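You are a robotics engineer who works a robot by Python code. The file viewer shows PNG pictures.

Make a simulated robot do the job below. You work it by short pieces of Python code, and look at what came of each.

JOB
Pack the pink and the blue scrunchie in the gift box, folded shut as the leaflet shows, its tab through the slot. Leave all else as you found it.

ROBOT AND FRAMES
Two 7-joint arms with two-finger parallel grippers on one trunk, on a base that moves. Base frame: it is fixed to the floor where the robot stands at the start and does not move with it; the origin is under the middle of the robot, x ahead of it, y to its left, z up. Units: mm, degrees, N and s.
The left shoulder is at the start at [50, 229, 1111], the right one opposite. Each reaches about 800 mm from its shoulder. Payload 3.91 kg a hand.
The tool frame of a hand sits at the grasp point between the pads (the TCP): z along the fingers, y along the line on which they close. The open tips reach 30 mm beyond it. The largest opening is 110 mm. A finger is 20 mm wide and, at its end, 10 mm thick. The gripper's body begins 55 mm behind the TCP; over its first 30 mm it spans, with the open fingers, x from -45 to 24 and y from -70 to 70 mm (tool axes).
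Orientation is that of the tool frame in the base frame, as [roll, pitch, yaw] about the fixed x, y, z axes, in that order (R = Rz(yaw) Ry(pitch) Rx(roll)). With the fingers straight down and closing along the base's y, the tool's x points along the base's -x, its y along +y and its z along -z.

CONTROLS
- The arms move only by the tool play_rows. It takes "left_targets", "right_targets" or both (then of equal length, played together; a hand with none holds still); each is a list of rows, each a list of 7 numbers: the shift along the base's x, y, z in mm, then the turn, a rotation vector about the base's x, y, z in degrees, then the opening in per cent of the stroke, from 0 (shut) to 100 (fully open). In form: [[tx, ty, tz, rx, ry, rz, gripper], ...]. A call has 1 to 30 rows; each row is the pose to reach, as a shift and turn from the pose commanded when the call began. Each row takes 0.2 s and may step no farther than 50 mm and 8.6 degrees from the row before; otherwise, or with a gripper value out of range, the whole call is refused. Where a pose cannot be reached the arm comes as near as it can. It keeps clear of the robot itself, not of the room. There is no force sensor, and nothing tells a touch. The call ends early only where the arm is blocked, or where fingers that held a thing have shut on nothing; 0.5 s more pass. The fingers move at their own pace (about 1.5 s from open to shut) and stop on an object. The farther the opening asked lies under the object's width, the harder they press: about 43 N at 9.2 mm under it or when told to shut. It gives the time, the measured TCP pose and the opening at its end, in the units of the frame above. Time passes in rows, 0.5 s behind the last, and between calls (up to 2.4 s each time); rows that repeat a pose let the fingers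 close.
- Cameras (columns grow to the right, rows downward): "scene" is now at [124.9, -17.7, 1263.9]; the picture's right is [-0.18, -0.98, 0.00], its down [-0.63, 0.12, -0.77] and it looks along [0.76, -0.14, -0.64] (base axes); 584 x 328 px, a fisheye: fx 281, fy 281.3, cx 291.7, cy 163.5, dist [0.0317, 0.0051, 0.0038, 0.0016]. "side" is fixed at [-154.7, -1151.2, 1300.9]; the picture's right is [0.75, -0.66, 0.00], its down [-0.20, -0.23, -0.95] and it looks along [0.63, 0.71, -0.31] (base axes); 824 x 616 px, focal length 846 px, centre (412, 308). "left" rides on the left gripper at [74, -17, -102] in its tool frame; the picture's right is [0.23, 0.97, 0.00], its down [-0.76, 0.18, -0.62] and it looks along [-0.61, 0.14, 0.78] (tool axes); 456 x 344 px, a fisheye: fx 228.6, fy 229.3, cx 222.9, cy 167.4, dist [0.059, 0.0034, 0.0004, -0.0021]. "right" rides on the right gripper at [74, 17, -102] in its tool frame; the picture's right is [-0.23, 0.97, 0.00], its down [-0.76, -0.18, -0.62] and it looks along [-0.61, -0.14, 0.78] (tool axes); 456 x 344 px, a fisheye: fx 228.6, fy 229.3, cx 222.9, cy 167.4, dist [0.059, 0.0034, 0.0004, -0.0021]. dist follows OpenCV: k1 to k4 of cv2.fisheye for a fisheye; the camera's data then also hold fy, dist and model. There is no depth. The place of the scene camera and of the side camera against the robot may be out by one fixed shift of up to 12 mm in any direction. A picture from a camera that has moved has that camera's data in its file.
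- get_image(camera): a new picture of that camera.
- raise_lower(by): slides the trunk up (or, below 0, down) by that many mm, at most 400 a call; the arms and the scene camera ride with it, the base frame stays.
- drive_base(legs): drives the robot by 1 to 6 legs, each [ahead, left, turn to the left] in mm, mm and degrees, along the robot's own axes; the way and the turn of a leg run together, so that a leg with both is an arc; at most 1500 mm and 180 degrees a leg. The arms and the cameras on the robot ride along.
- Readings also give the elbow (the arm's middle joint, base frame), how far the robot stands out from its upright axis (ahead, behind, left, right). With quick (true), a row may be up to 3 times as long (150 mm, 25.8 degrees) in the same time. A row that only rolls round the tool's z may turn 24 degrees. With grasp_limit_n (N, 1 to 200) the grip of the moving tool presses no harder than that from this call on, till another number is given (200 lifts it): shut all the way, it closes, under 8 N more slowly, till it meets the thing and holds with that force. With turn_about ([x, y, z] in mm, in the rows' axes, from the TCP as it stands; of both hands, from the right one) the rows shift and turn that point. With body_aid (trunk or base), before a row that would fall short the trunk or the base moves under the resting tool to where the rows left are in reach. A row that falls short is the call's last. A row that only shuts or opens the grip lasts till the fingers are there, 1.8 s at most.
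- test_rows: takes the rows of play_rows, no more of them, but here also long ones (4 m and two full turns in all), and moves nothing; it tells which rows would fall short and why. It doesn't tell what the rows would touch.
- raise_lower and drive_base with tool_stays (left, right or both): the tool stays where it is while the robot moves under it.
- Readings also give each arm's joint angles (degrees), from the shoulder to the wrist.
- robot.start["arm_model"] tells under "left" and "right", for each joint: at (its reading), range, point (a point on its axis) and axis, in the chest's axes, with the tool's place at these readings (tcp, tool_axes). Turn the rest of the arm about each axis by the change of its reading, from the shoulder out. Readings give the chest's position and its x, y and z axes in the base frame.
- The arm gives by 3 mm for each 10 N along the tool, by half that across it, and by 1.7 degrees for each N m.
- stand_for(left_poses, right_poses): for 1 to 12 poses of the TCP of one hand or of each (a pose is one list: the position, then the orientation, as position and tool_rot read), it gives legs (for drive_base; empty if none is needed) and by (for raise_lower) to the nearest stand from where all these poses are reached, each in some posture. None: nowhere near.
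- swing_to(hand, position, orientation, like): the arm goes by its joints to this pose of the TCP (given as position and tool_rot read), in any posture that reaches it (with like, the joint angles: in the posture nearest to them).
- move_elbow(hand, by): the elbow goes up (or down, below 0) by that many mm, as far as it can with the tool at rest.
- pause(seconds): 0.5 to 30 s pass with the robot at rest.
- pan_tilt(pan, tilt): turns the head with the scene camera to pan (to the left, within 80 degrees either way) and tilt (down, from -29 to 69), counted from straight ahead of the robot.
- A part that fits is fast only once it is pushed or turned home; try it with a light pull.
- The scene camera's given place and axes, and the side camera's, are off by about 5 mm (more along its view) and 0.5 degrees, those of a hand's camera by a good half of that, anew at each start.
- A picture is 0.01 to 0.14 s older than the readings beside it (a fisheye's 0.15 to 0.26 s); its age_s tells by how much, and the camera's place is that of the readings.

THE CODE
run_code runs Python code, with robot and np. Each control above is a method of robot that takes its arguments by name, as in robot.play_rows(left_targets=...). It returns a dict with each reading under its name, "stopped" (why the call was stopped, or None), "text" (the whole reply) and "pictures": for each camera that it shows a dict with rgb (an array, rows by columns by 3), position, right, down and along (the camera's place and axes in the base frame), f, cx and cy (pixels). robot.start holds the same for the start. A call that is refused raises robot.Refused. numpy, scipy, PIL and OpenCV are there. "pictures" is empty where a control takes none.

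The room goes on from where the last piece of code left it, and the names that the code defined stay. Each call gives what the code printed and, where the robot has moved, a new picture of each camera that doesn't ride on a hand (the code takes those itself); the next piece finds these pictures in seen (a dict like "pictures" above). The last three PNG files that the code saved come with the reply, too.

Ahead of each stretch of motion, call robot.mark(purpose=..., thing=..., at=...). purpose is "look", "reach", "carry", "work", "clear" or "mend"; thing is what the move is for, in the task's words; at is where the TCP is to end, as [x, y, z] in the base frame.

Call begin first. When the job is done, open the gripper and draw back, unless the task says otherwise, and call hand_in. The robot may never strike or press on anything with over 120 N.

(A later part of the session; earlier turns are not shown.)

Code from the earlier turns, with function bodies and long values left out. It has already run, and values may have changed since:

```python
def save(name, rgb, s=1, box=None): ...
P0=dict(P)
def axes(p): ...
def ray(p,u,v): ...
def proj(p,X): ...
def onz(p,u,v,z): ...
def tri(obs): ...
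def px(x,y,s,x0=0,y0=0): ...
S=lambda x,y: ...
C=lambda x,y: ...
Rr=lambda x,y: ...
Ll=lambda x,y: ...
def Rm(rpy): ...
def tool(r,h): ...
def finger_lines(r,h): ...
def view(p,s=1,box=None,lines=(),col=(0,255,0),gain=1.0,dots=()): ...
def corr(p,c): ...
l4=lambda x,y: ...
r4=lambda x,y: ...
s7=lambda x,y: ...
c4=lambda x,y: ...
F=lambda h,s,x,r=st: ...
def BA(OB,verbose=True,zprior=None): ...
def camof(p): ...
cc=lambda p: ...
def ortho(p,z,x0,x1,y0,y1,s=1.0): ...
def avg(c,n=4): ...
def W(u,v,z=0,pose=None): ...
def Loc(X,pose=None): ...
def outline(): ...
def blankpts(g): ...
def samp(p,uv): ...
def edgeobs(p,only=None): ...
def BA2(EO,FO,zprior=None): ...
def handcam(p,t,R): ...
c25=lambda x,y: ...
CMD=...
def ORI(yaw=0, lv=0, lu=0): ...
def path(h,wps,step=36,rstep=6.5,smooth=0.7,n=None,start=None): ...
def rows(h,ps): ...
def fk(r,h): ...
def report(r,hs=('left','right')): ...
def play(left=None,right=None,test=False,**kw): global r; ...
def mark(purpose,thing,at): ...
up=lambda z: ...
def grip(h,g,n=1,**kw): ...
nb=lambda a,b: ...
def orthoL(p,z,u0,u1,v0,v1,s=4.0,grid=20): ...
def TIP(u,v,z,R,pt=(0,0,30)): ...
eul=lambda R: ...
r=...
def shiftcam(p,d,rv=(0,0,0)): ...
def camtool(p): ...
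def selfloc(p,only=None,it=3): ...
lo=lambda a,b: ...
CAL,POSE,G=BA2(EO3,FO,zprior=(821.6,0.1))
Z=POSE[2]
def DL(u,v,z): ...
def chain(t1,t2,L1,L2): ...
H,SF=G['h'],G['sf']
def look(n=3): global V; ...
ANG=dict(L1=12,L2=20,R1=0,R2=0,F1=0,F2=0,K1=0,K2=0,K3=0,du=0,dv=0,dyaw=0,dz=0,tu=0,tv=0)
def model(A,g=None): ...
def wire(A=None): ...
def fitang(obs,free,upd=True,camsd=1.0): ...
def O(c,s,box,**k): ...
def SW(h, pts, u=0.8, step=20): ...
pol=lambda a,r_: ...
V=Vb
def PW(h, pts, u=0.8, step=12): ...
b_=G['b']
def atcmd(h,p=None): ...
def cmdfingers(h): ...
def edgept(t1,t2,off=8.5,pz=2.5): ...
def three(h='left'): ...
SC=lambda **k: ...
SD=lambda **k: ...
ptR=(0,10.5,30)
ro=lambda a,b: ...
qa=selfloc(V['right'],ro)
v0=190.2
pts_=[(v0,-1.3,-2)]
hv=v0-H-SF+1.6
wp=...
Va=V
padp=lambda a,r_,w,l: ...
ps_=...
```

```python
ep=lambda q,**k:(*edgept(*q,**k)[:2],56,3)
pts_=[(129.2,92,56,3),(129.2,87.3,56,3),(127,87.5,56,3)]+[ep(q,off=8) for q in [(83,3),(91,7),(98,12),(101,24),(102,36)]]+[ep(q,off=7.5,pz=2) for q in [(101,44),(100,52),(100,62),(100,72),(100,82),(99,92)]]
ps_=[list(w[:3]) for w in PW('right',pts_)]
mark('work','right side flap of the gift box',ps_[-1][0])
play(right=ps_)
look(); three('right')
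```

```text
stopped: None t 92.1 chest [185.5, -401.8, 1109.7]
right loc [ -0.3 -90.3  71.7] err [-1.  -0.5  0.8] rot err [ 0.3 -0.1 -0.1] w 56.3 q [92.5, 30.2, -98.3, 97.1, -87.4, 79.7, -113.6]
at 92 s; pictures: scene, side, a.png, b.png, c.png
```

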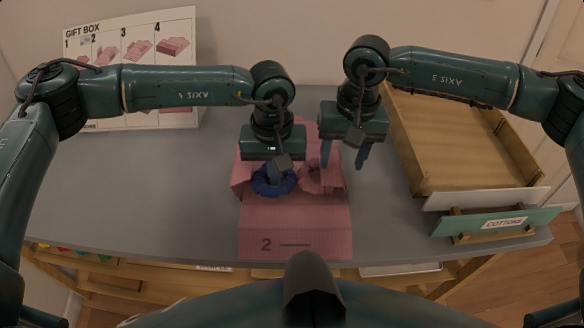

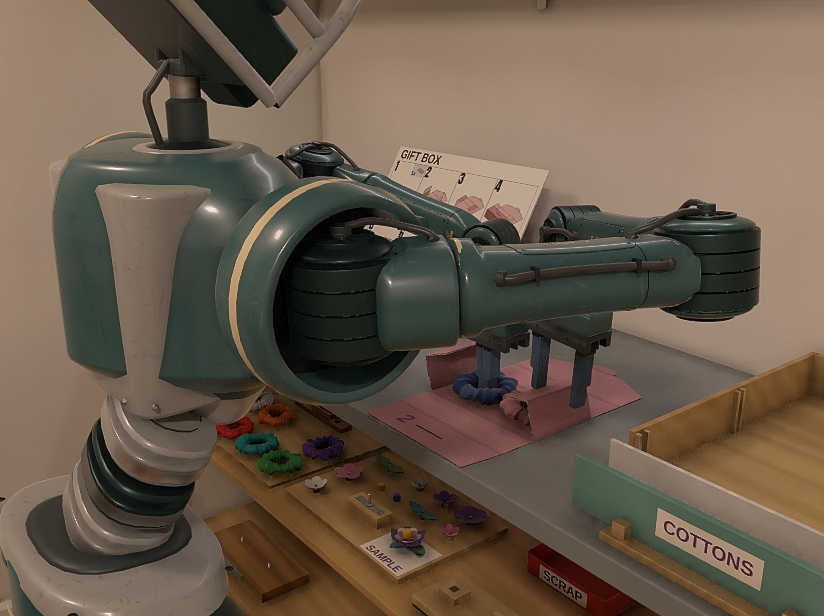

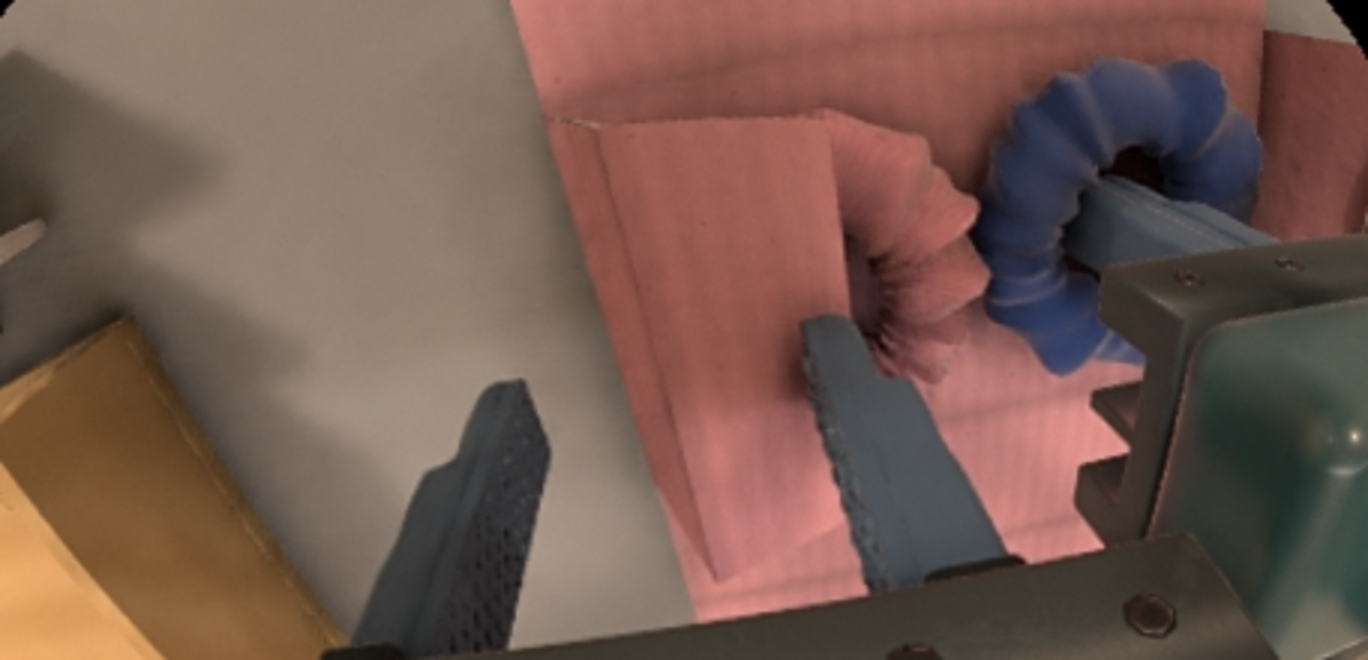

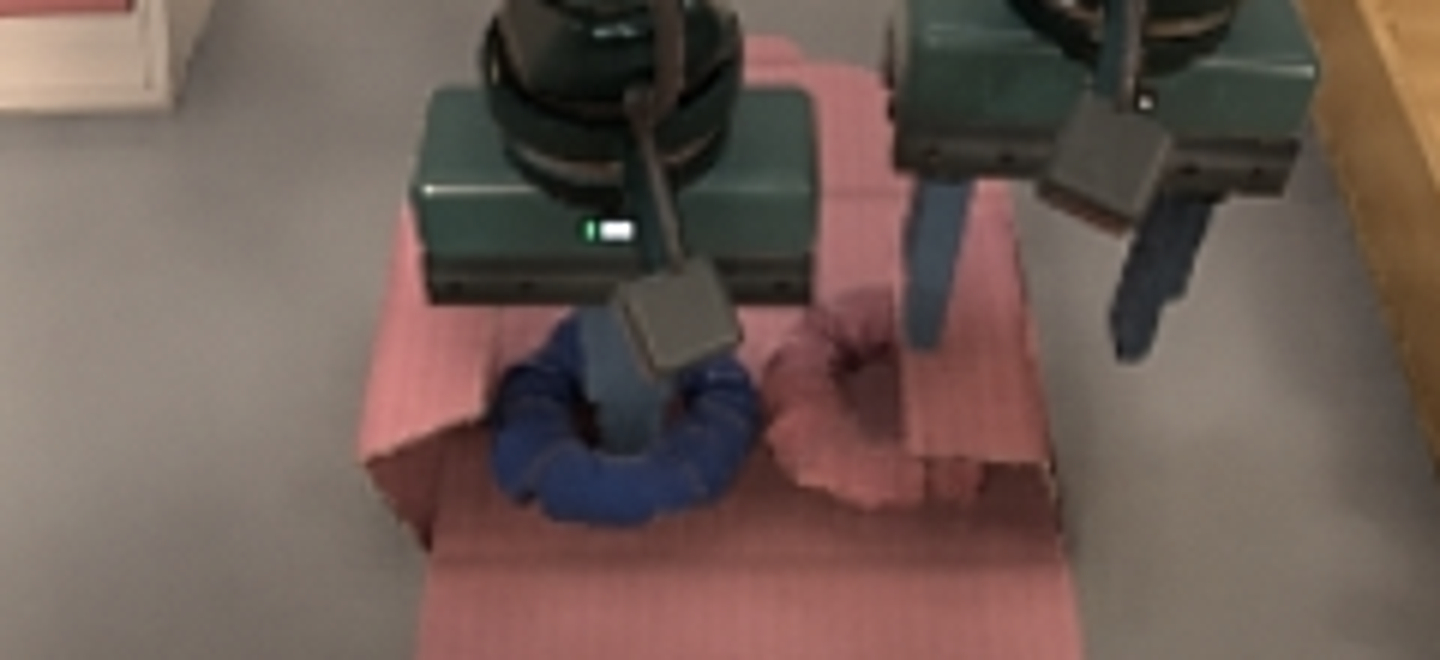

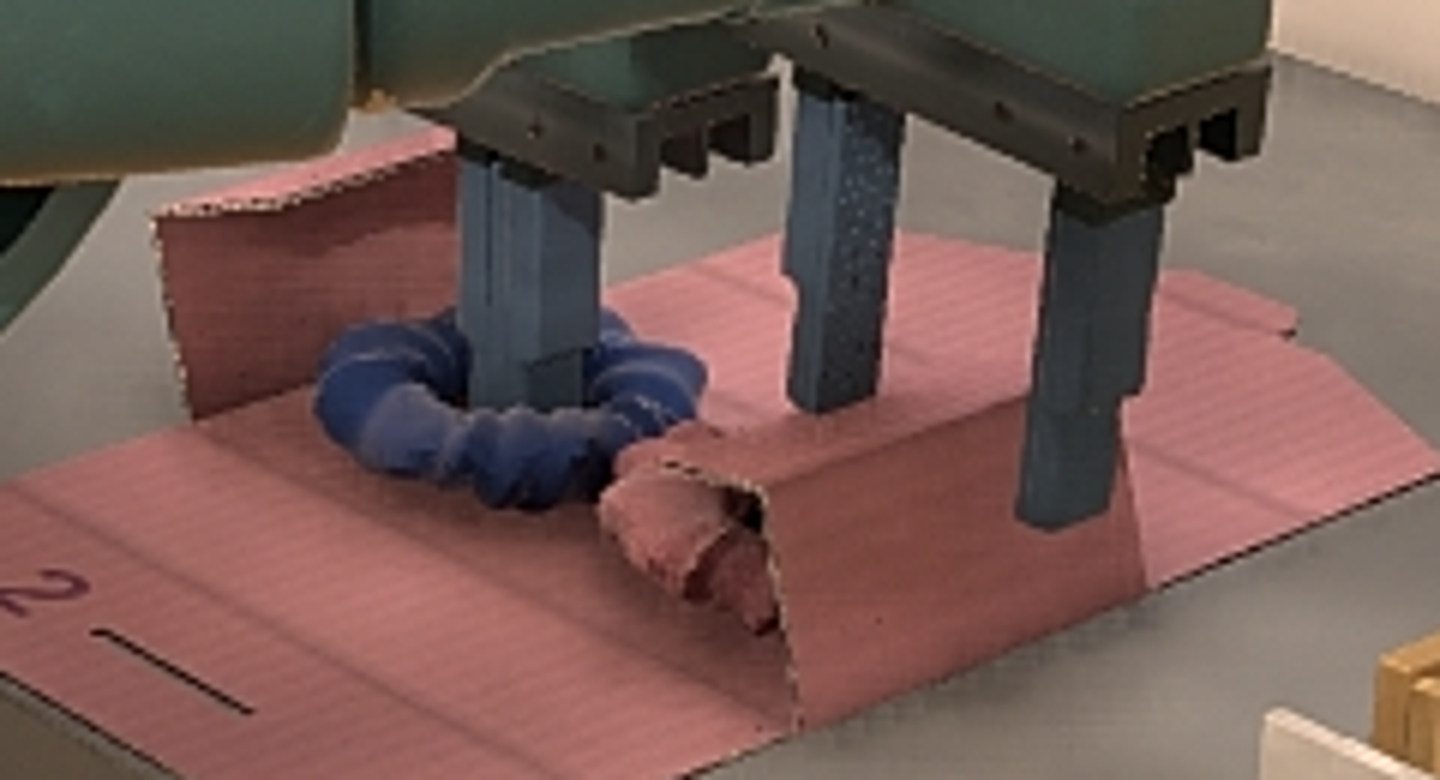

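```python
def pinch(t1,t2,rc=31.5,outer=118):
    c=chain(t1,t2,H,rc); v=b_+c[0]-0.5; return (v,c[1]-1.5,outer-v,3)
pts_=[pinch(*q) for q in [(92,104),(84,119),(77,134),(74,147),(73,156),(73,160)]]
print(np.round(pts_,1))
ps_=[list(w[:3]) for w in PW('right',pts_)]
mark('work','right side flap of the gift box',ps_[-1][0])
play(right=ps_,grasp_limit_n=20)
look(); Va=V
pts_=[pinch(*q) for q in [(75,142),(79,122),(83,102),(83,82)]]+[(80,76,38,3),(80,88,38,3)]
ps_=[list(w[:3]) for w in PW('right',pts_)]
mark('clear','right side flap of the gift box',ps_[-1][0])
play(right=ps_)
look(); three('right')
save('a.png',np.vstack([view(Va['right'],3,(0,0,456,220),gain=1.2),view(V['right'],3,(0,0,456,220),gain=1.2)]))
```

```text
[[68.3 42.5 49.7  3. ]
 [76.9 38.6 41.1  3. ]
 [85.3 33.6 32.7  3. ]
 [91.2 28.5 26.8  3. ]
 [95.2 25.1 22.8  3. ]
 [96.9 23.7 21.1  3. ]]
stopped: None t 93.8 chest [185.5, -401.8, 1109.8]
right loc [   0.1 -108.1   52.7] err [-0.6 -0.1 -0.4] rot err [0.2 0.1 0.1] w 24.7 q [90.8, 32.7, -99.3, 97.7, -89.0, 78.4, -115.3]
stopped: None t 95.5 chest [185.5, -401.8, 1109.7]
right loc [  0.1 -98.7 117.9] err [-0.6  0.9  1. ] rot err [ 0.1 -0.1  0. ] w 38.6 q [96.4, 32.1, -95.0, 98.0, -83.6, 84.8, -114.6]
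at 95 s; pictures: scene, side, b.png, c.png, a.png
```

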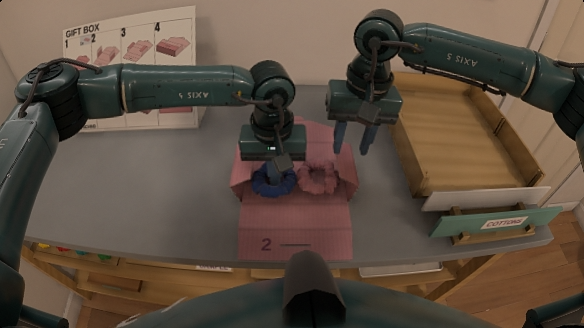

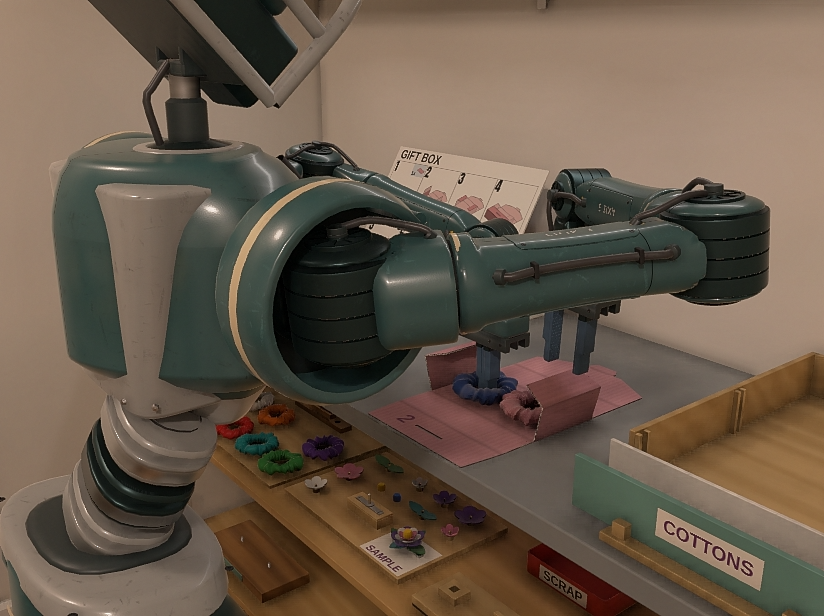

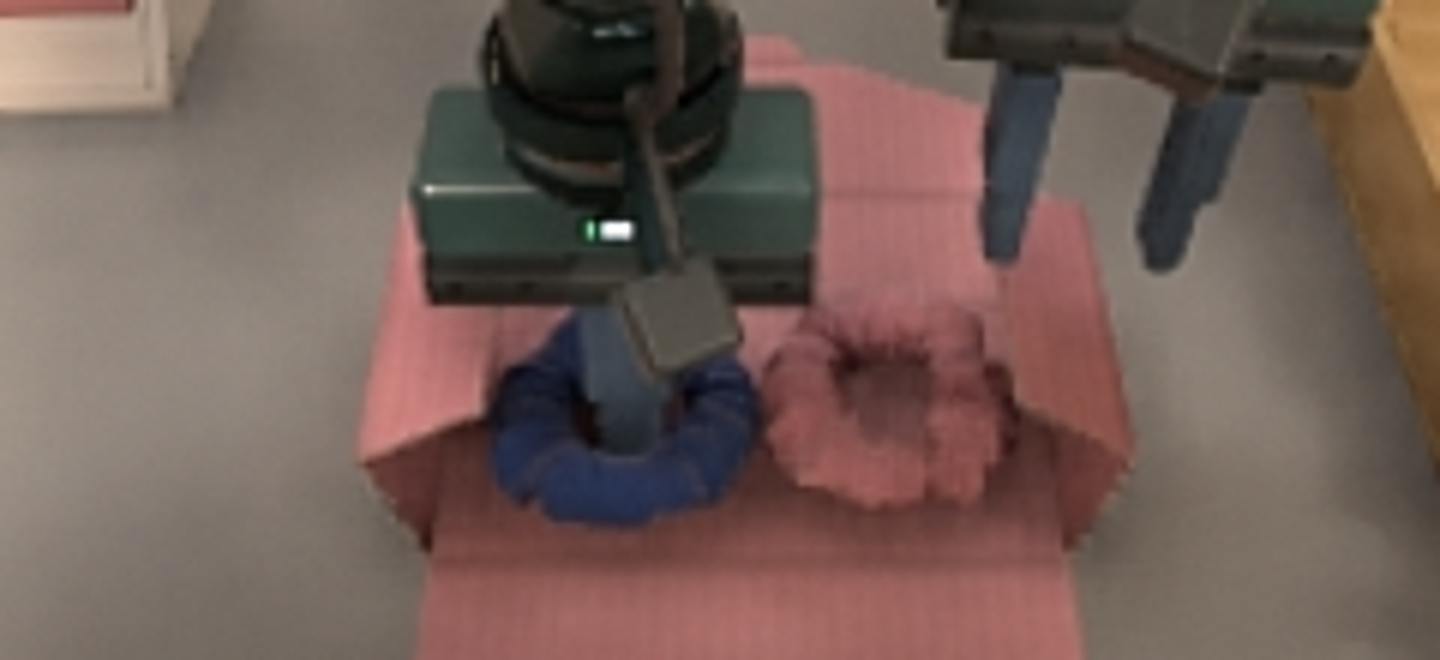

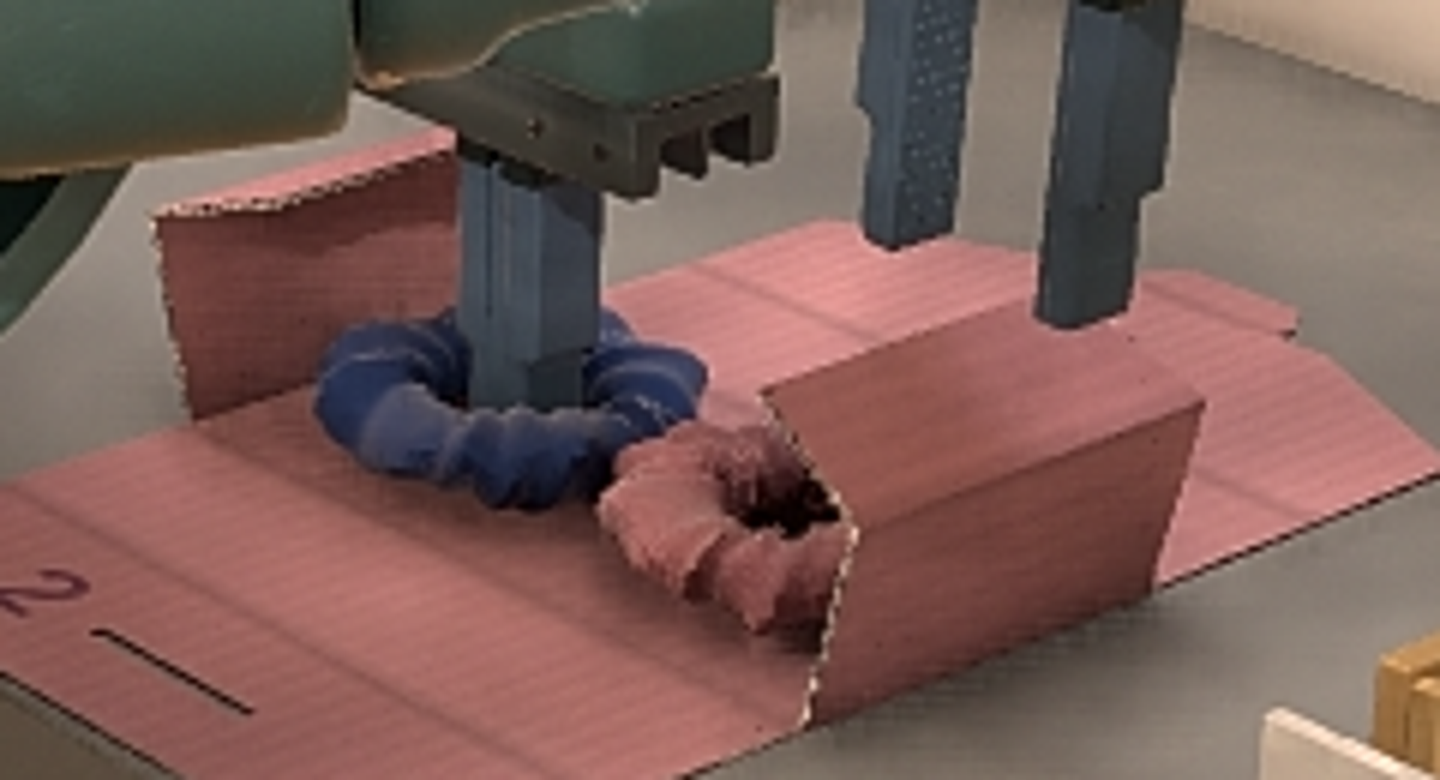

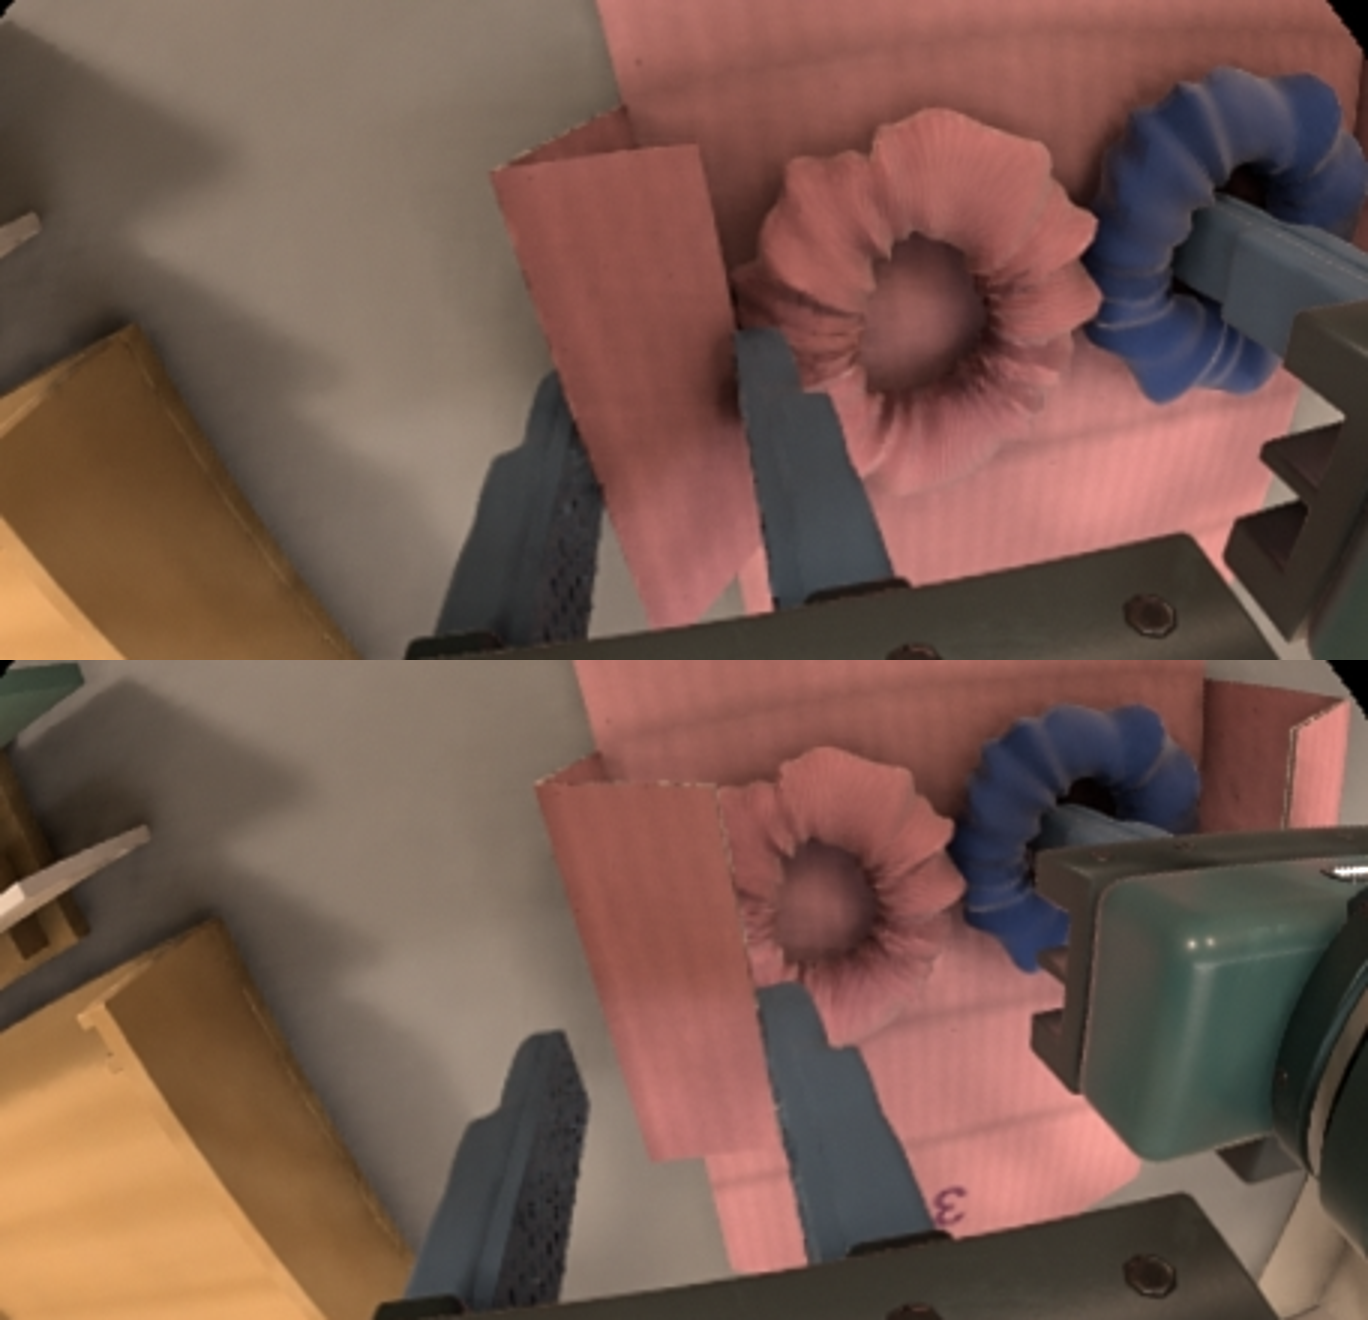

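```python
Vb=V; V=Va; ANG.update(R1=72,R2=155,dv=0)
fitang(O('right',3,(0,0),B_nR=(624,108),R1n=(493,172),R2n=(696,145)),['R1','R2'],camsd=0.7)
V=Vb; ANG.update(R1=73,R2=83)
fitang(O('right',3,(0,0),B_nR=(599,93),R1n=(538,125),R2n=(718,125),R1f=(652,501),B_nL=(1204,20),L1n=(1344,38),L2n=(1292,69))+SC(L2n=(481,412),L1n=(360,457),B_nL=(427,553),B_nR=(1067,555),R1n=(1135,457),R2n=(1018,405),R1f=(1083,203))+SD(R1n=(855,530),R2n=(763,395),R1f=(1203,402),B_nR=(802,730),L1n=(160,215),L2n=(272,210),B_nL=(192,420)),['L1','L2','R1','R2','du','dv','dyaw'])
for yaw in (-90,90):
  for lv in (0,-15):
    print('yaw',yaw,lv)
    play(right=path('right',[(W(60,-110,110),ORI(yaw,lv),0),(W(120,-10,30),),(W(230,-10,30),None,None,10)],smooth=0),test=True)
    play(right=path('right',[(W(-100,-110,110),ORI(yaw,lv),0),(W(-180,-60,30),),(W(-290,-60,30),None,None,10)],smooth=0),test=True)
play(right=path('right',[(W(60,-110,110),ORI(0),0),(W(130,-10,110),),(W(130,-10,30),),(W(230,-10,30),None,None,10)],smooth=0),test=True)
```

```text
{'R1': 68.8, 'R2': 151.5} res px [1.  0.3 0.3] cam [ 0.2 -0.1  0.1]
{'L1': 74.1, 'L2': 88.3, 'R1': 76.6, 'R2': 81.8, 'du': 0.3, 'dv': -0.5, 'dyaw': 0.1} res px [0.3 0.1 1.1 0.9 0.6 0.9 0.5 0.4 0.5 0.5 0.5 0.1 0.3 0.  0.3 0.9 0.8 0.5 1.1 2.3 1.1] cam [ 0.3 -1.  -0.9 -0.3  0.5 -0.1 -0.   0.3  1.5]
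yaw -90 0
test 29 right hand would fall short: row 22, 23, 24, 25, 26, 27, 28, 29 (row 22: the arm is stretched; short by 8.0 mm and 0.0 degrees; no clear posture reaches the last pose from here; it does with the base 141.0 mm ahead and 141.0 to the left; with body_aid the robot looks for a place from which the rows are in reach)
test 29 right hand would fall short: row 29 (row 29: joint 4 at its end (1 is at the shoulder); short by 12.0 mm and 0.0 degrees; the last pose is in reach with the trunk moved by 50.0 mm; with body_aid the robot looks for a place from which the rows are in reach)
yaw -90 -15
test 29 right hand would fall short: row 24, 25, 26, 27, 28, 29 (row 24: joint 4 at its end (1 is at the shoulder); short by 12.0 mm and 0.0 degrees; no clear posture reaches the last pose from here; it does with the base 200.0 mm ahead and 0.0 to the left; with body_aid the robot looks for a place from which the rows are in reach)
test 29 right hand would fall short: row 24, 25, 26, 27, 28, 29 (row 24: joint 4 at its end (1 is at the shoulder); short by 5.0 mm and 0.0 degrees; the last pose is in reach with the trunk moved by 100.0 mm; with body_aid the robot looks for a place from which the rows are in reach)
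yaw 90 0
test 29 right hand would fall short: row 9, 10, 11, 12, 13, 14, 15, 16, 17, 18, 19, 20, 21, 22, 23, 24, 25, 26, 27, 28, 29 (row 9: joint 7 at its end (1 is at the shoulder); short by 4.0 mm and 6.0 degrees; no clear posture reaches the last pose from here; it does with the base 141.0 mm ahead and 141.0 to the left; with body_aid the robot looks for a place from which the rows are in reach)
test 29 right hand would fall short: row 12, 13, 14, 15, 16, 29 (row 12: joint 7 at its end (1 is at the shoulder); short by 5.0 mm and 5.0 degrees; the last pose is in reach with the trunk moved by 50.0 mm; with body_aid the robot looks for a place from which the rows are in reach)
yaw 90 -15
test 29 right hand would fall short: row 9, 10, 11, 12, 13, 14, 15, 16, 17, 18, 19, 20, 21, 22, 23, 24, 25, 26, 27, 28, 29 (row 9: joint 7 at its end (1 is at the shoulder); short by 4.0 mm and 7.0 degrees; no clear posture reaches the last pose from here; it does with the base 200.0 mm ahead and 0.0 to the left; with body_aid the robot looks for a place from which the rows are in reach)
test 29 right hand would fall short: row 12, 13, 14, 15, 16, 17, 24, 25, 26, 27, 28, 29 (row 12: joint 7 at its end (1 is at the shoulder); short by 5.0 mm and 8.0 degrees; the last pose is in reach with the trunk moved by 100.0 mm; with body_aid the robot looks for a place from which the rows are in reach)
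test 19 right hand would fall short: row 12, 13, 14, 15, 16, 17, 18, 19 (row 12: the arm is stretched; short by 10.0 mm and 0.0 degrees; no clear posture reaches the last pose from here; it does with the base 141.0 mm ahead and 141.0 to the left; with body_aid the robot looks for a place from which the rows are in reach)
at 95 s; pictures: scene, side
```

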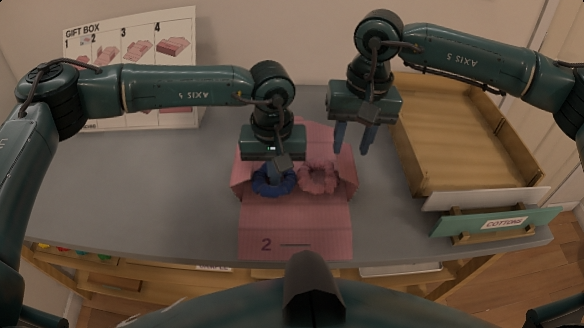

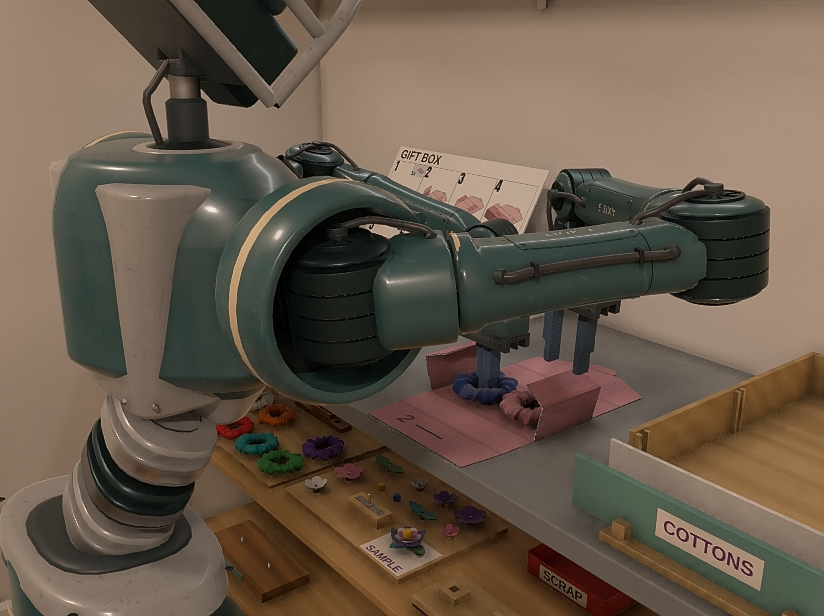

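```python
from scipy.spatial import cKDTree
def boxpts(x0,x1,y0,y1,z0,z1,d=9):
    g=np.stack(np.meshgrid(*[np.linspace(a,b,max(2,int((b-a)/d)+1)) for a,b in ((x0,x1),(y0,y1),(z0,z1))]),-1).reshape(-1,3); return g
def handpts(h,pose):
    w=pose[2]*1.1/2; s=-1 if h=='left' else 1
    cyl=boxpts(-42,42,-42,42,-235,-115); cyl=cyl[np.hypot(cyl[:,0],cyl[:,1])<45]
    q=np.vstack([boxpts(-11,11,w,w+13,-55,30),boxpts(-11,11,-w-13,-w,-55,30),boxpts(-45,24,-56,56,-115,-55),cyl,boxpts(64,106,s*20-18,s*20+18,-138,-92)])
    return pose[0]+q@pose[1].T
def gaps(pl=None,pr=None):
    pl=pl or [CMD['left']]; pr=pr or [CMD['right']]; n=max(len(pl),len(pr))
    g=[int(cKDTree(handpts('left',pl[min(i,len(pl)-1)])).query(handpts('right',pr[min(i,len(pr)-1)]))[0].min()) for i in range(n)]; print('gaps',g); return min(g)
print('table edge',[Loc(onz(cc(P0['side']),*px(*q,5,355,340),Z-2)) for q in ((0,342),(600,695))])
RP=ORI(0,0,20); ptP=(-10,0,30)
pl=path('left',[(W(-6,38,64),ORI(),0,16),(TIP(54,3,30,RP,ptP),RP,0,22),(TIP(50,3,6,RP,ptP),RP,0,14),(TIP(48,3,-3.5,RP,ptP),RP,0,6)],smooth=0.5)
RF=ORI(-90,0,10)
pr=path('right',[(W(-110,-100,112),ORI(-35,0,4),0,30),(TIP(-192,-15,14,RF,ptR),RF,0,30)],smooth=0.5,rstep=8)
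g=gaps(pl,pr); t=play(left=pl,right=pr,test=True)
save('a.png',orthoL(V['scene'],12,-70,70,-120,120,5))
if g>20 and 'every row' in t:
    mark('reach','front flap of the gift box',pr[-1][0])
    play(left=pl,right=pr,grasp_limit_n=200)
    look()
    save('b.png',view(V['left'],3,(0,0,456,220),gain=1.2)); save('c.png',view(V['right'],3,(0,0,456,220),gain=1.2))
```

```text
table edge [array([-174.1,  119.6,   -2. ]), array([-173.7, -125.1,   -2. ])]
gaps [40, 30, 27, 32, 29, 42, 51, 56, 62, 70, 79, 90, 100, 102]
test 14 every row is in reach
stopped: None t 98.7 chest [185.4, -402.6, 1111.5]
left loc [49.9  3.7 31.4] err [1.  0.7 3.3] rot err [-0.1 -0.4  0.1] w 0.0 q [84.8, -1.7, -98.1, 44.0, -73.8, 94.5, -134.7]
right loc [-196.7  -13.8   45.4] err [0.4 1.2 0.1] rot err [ 0.   0.1 -0.2] w 0.0 q [92.4, 18.0, -103.6, 121.6, -84.8, 75.6, 11.8]
at 99 s; pictures: scene, side, a.png, b.png, c.png
```

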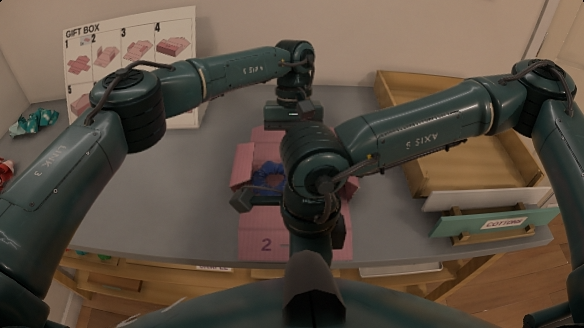

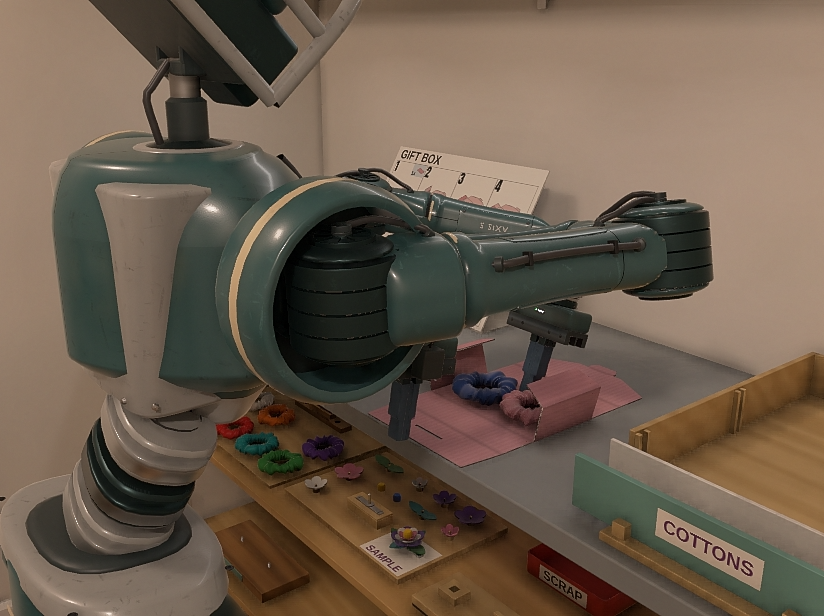

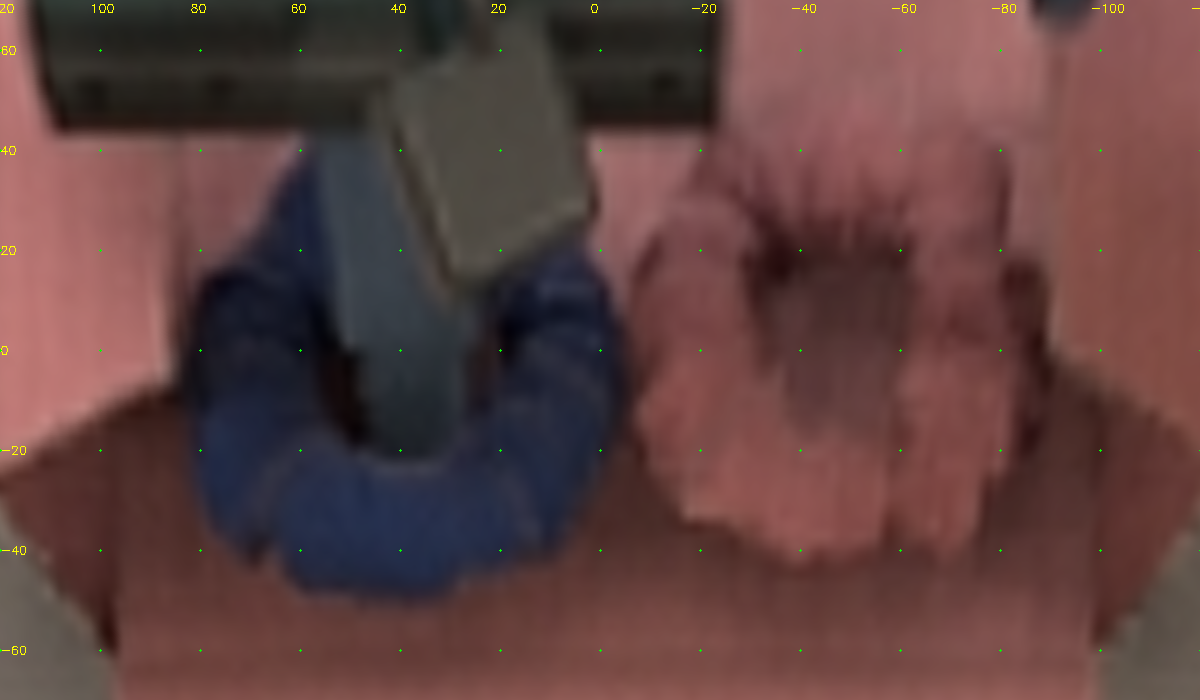

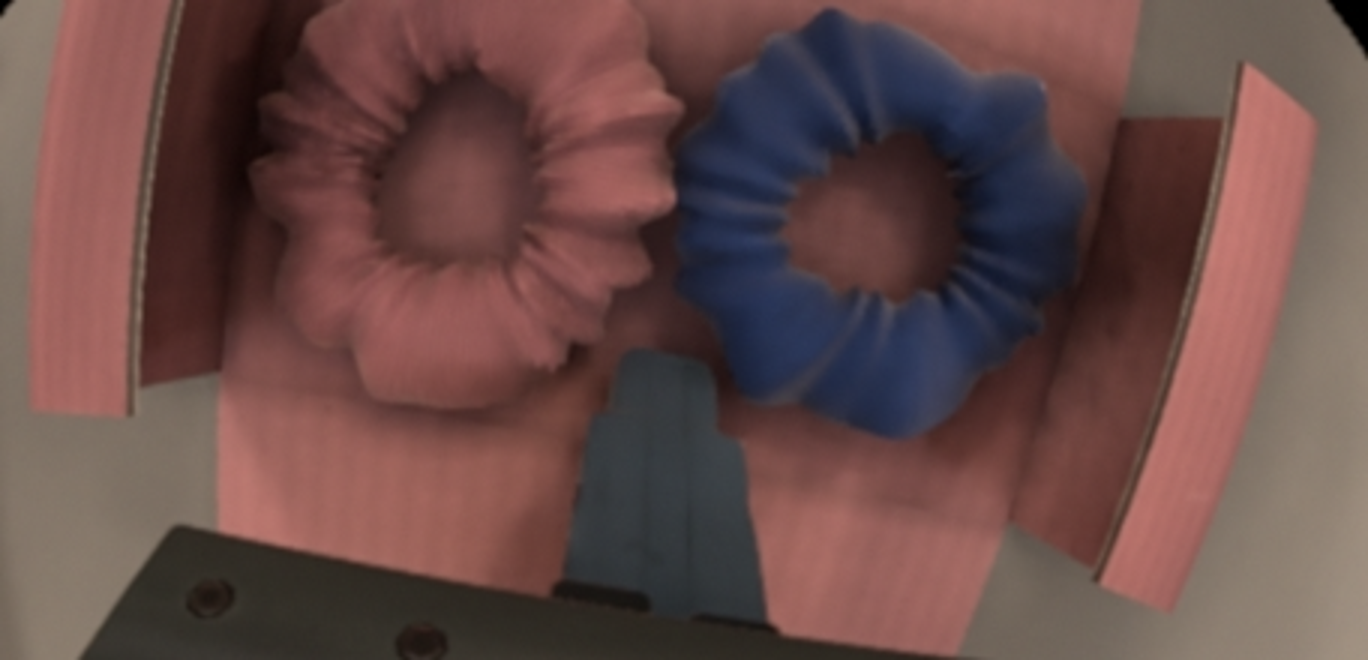

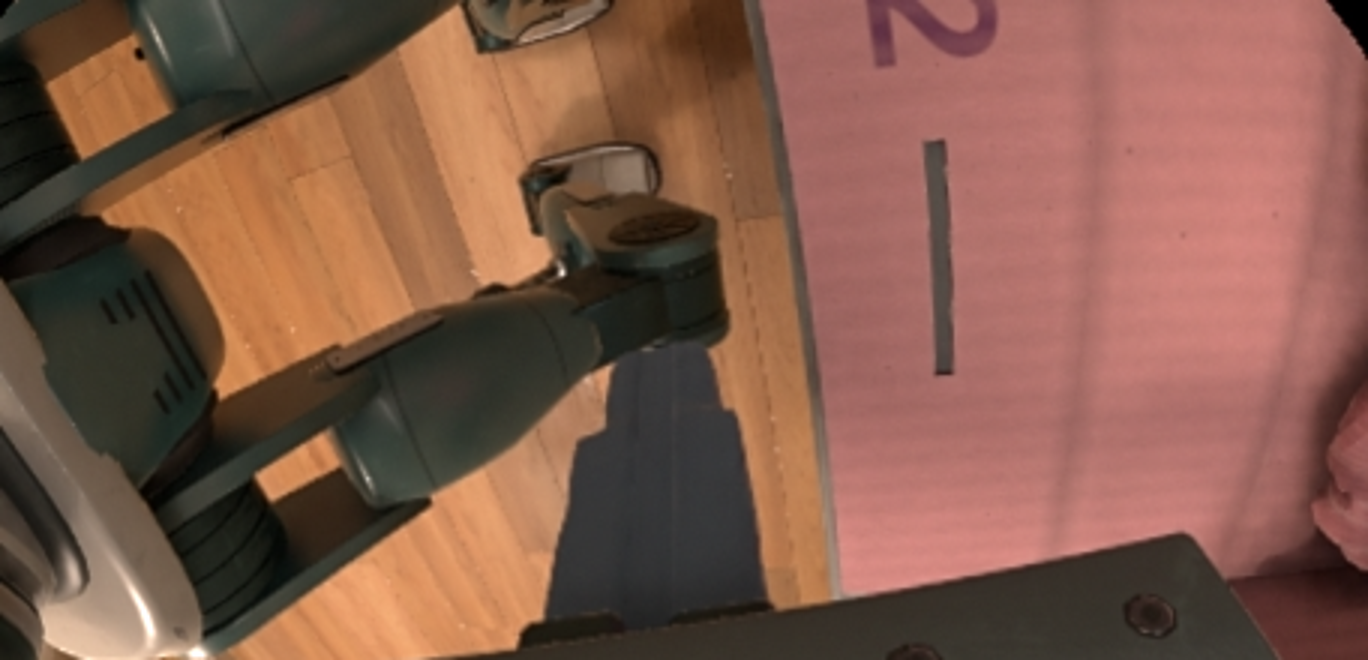

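```python
pl=path('left',[(TIP(32,3,-4,RP,ptP),RP,0,7),(TIP(31.5,3,-5.5,RP,ptP),RP,0,4)],smooth=0.3)
pr=path('right',[(TIP(-190.5,-10,-11,RF,ptR),RF,0,8)],smooth=0.3)
mark('work','gift box, front flap over the table edge',pl[-1][0])
play(left=pl,right=pr)
look()
save('a.png',orthoL(handcam(V['right'],*CMD['right'][:2]),0,-210,-60,-110,70,6,10))
save('b.png',view(V['left'],3,(0,0,456,220),gain=1.2))
save('c.png',view(V['side'],5,(340,320,640,480),gain=1.4))
```

```text
stopped: None t 100.8 chest [185.3, -402.5, 1111.5]
left loc [35.4  2.4 31.3] err [ 3.  -0.6  5.2] rot err [-0.2 -0.7  0.2] w 0.0 q [85.0, 1.5, -98.0, 51.9, -74.0, 92.9, -130.2]
right loc [-194.6   -9.9   21.1] err [1.1 0.1 0.8] rot err [ 0.   0.1 -0.2] w 0.0 q [89.7, 16.6, -105.9, 119.4, -88.1, 74.1, 11.5]
at 101 s; pictures: scene, side, a.png, b.png, c.png
```

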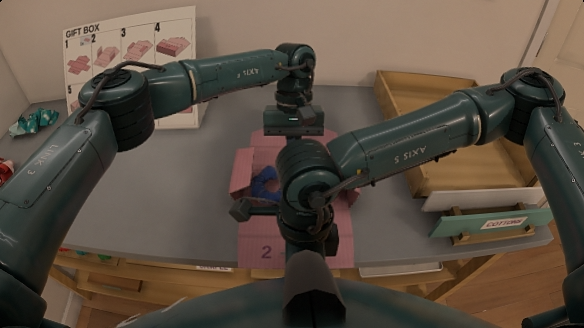

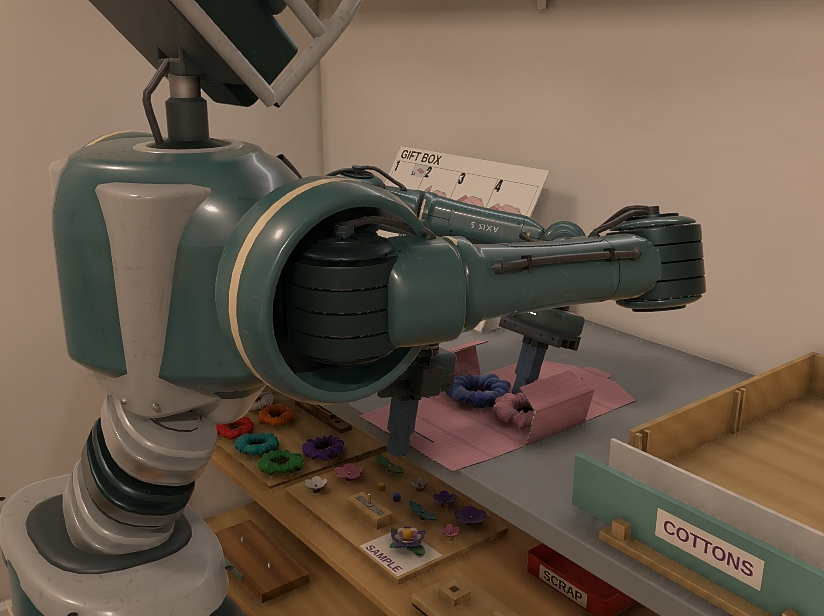

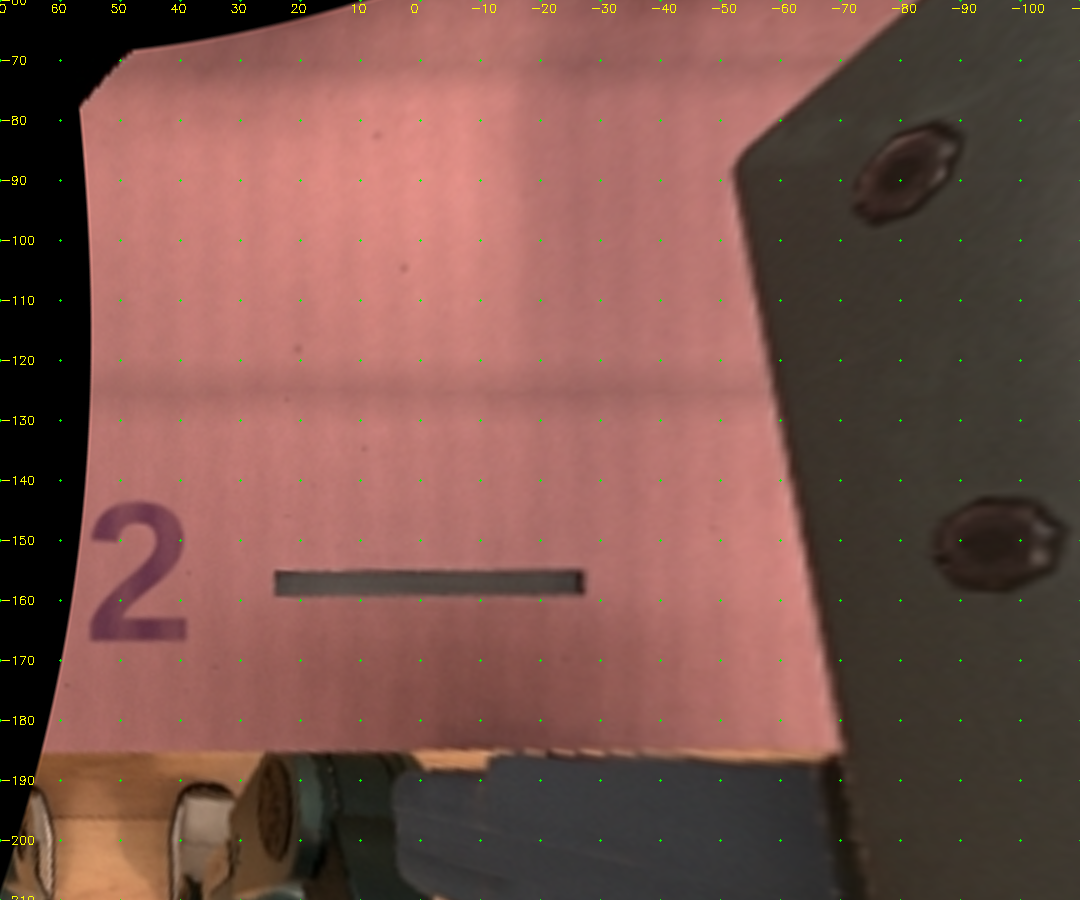

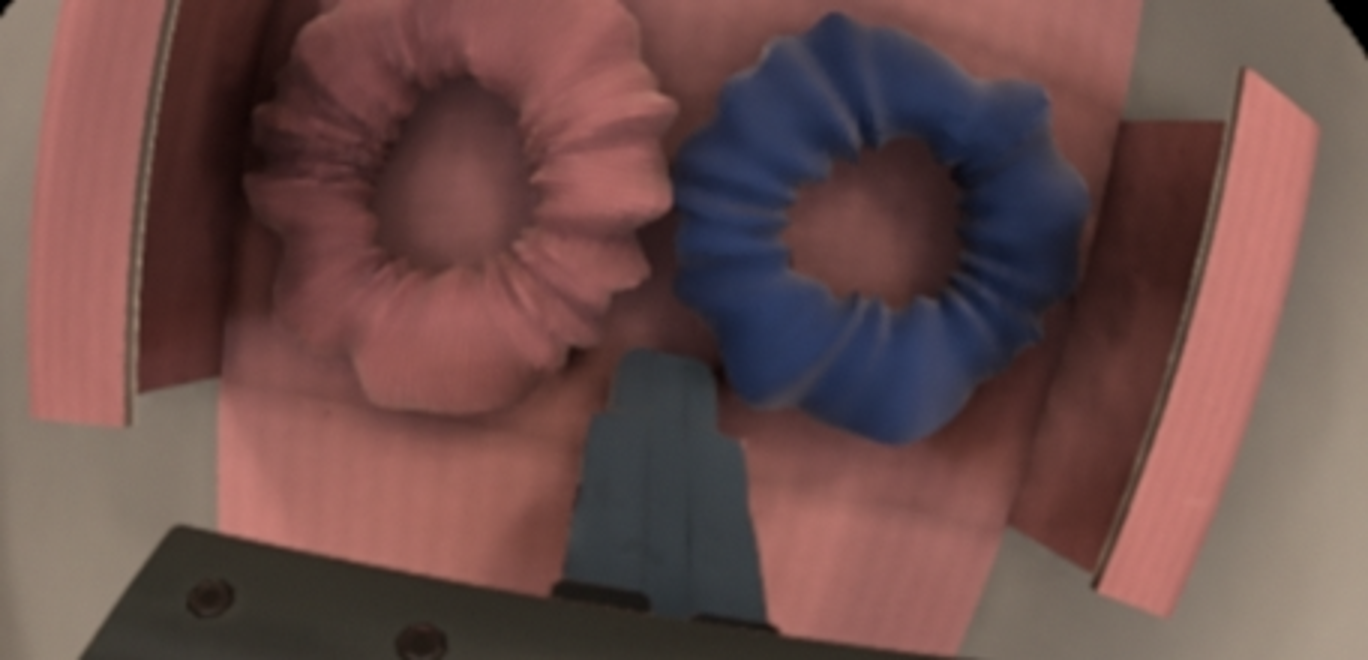

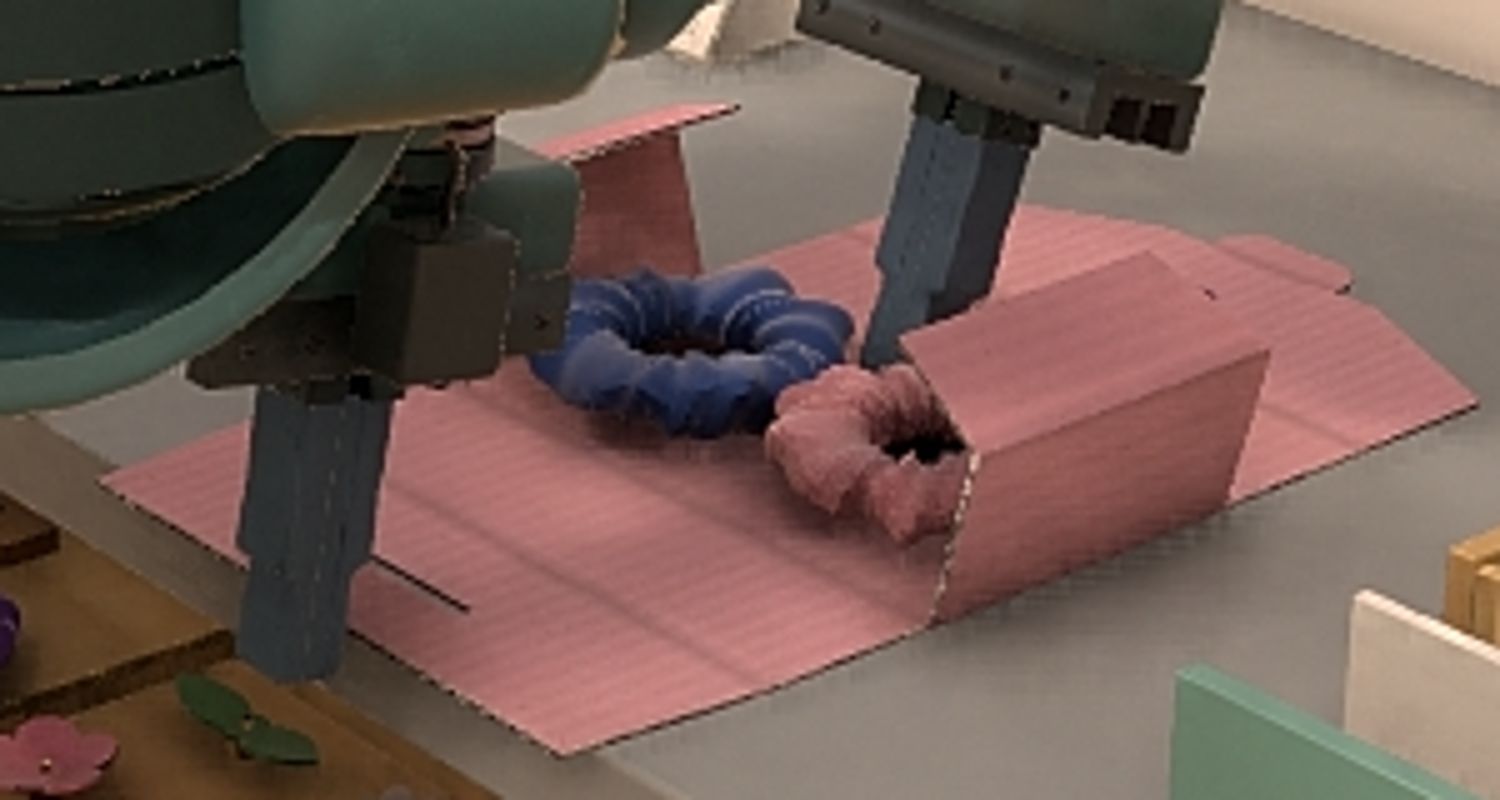

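```python
ANG.update(du=-14.7,dv=-1.4,dyaw=0)
a_,HF,FF=G['a'],G['hf'],G['ff']; ptE=(0,10.5,20)
def fr(t1,t2,lean,pre=0,rc=FF,pt=ptE,v=-10,out=0):
    c=chain(t1,t2,HF,rc); c=c*(1-pre/np.linalg.norm(c)); ab=np.radians(t1+t2); c=c+out*np.array([np.sin(ab),-np.cos(ab)]); R=ORI(-90,0,lean)
    return [TIP(ANG['du']-a_-c[0],v,c[1]-1.1,R,pt),R,0]
pr=[fr(0,0,10,0),fr(0,0,10,2.8),fr(0,3,10,3),fr(1,9,10,3),fr(3,17,10,2.5),fr(5,26,10,2),fr(7,36,10,1.5),fr(8,47,10,1.5),fr(8,60,10,1.5),fr(8,73,10,1.5),fr(8,86,10,1.5)]
gaps(None,pr)
mark('work','front flap of the gift box',pr[-1][0])
play(right=pr)
look()
def four():
    save('a.png',np.vstack([view(V['right'],3,(0,0,456,220),gain=1.2),view(V['left'],3,(0,0,456,220),gain=1.2)]))
    save('b.png',view(V['side'],4,(340,320,640,490),gain=1.4))
four()
```

```text
gaps [85, 82, 81, 78, 75, 71, 66, 58, 47, 36, 22]
stopped: None t 103.4 chest [186.8, -402.6, 1110.1]
right loc [-126.4  -11.2   86.9] err [ 0.2 -1.2  0.2] rot err [ 0.   0.2 -0.1] w 0.0 q [95.8, 18.7, -98.8, 109.0, -76.7, 81.7, -1.8]
at 103 s; pictures: scene, side, a.png, b.png
```

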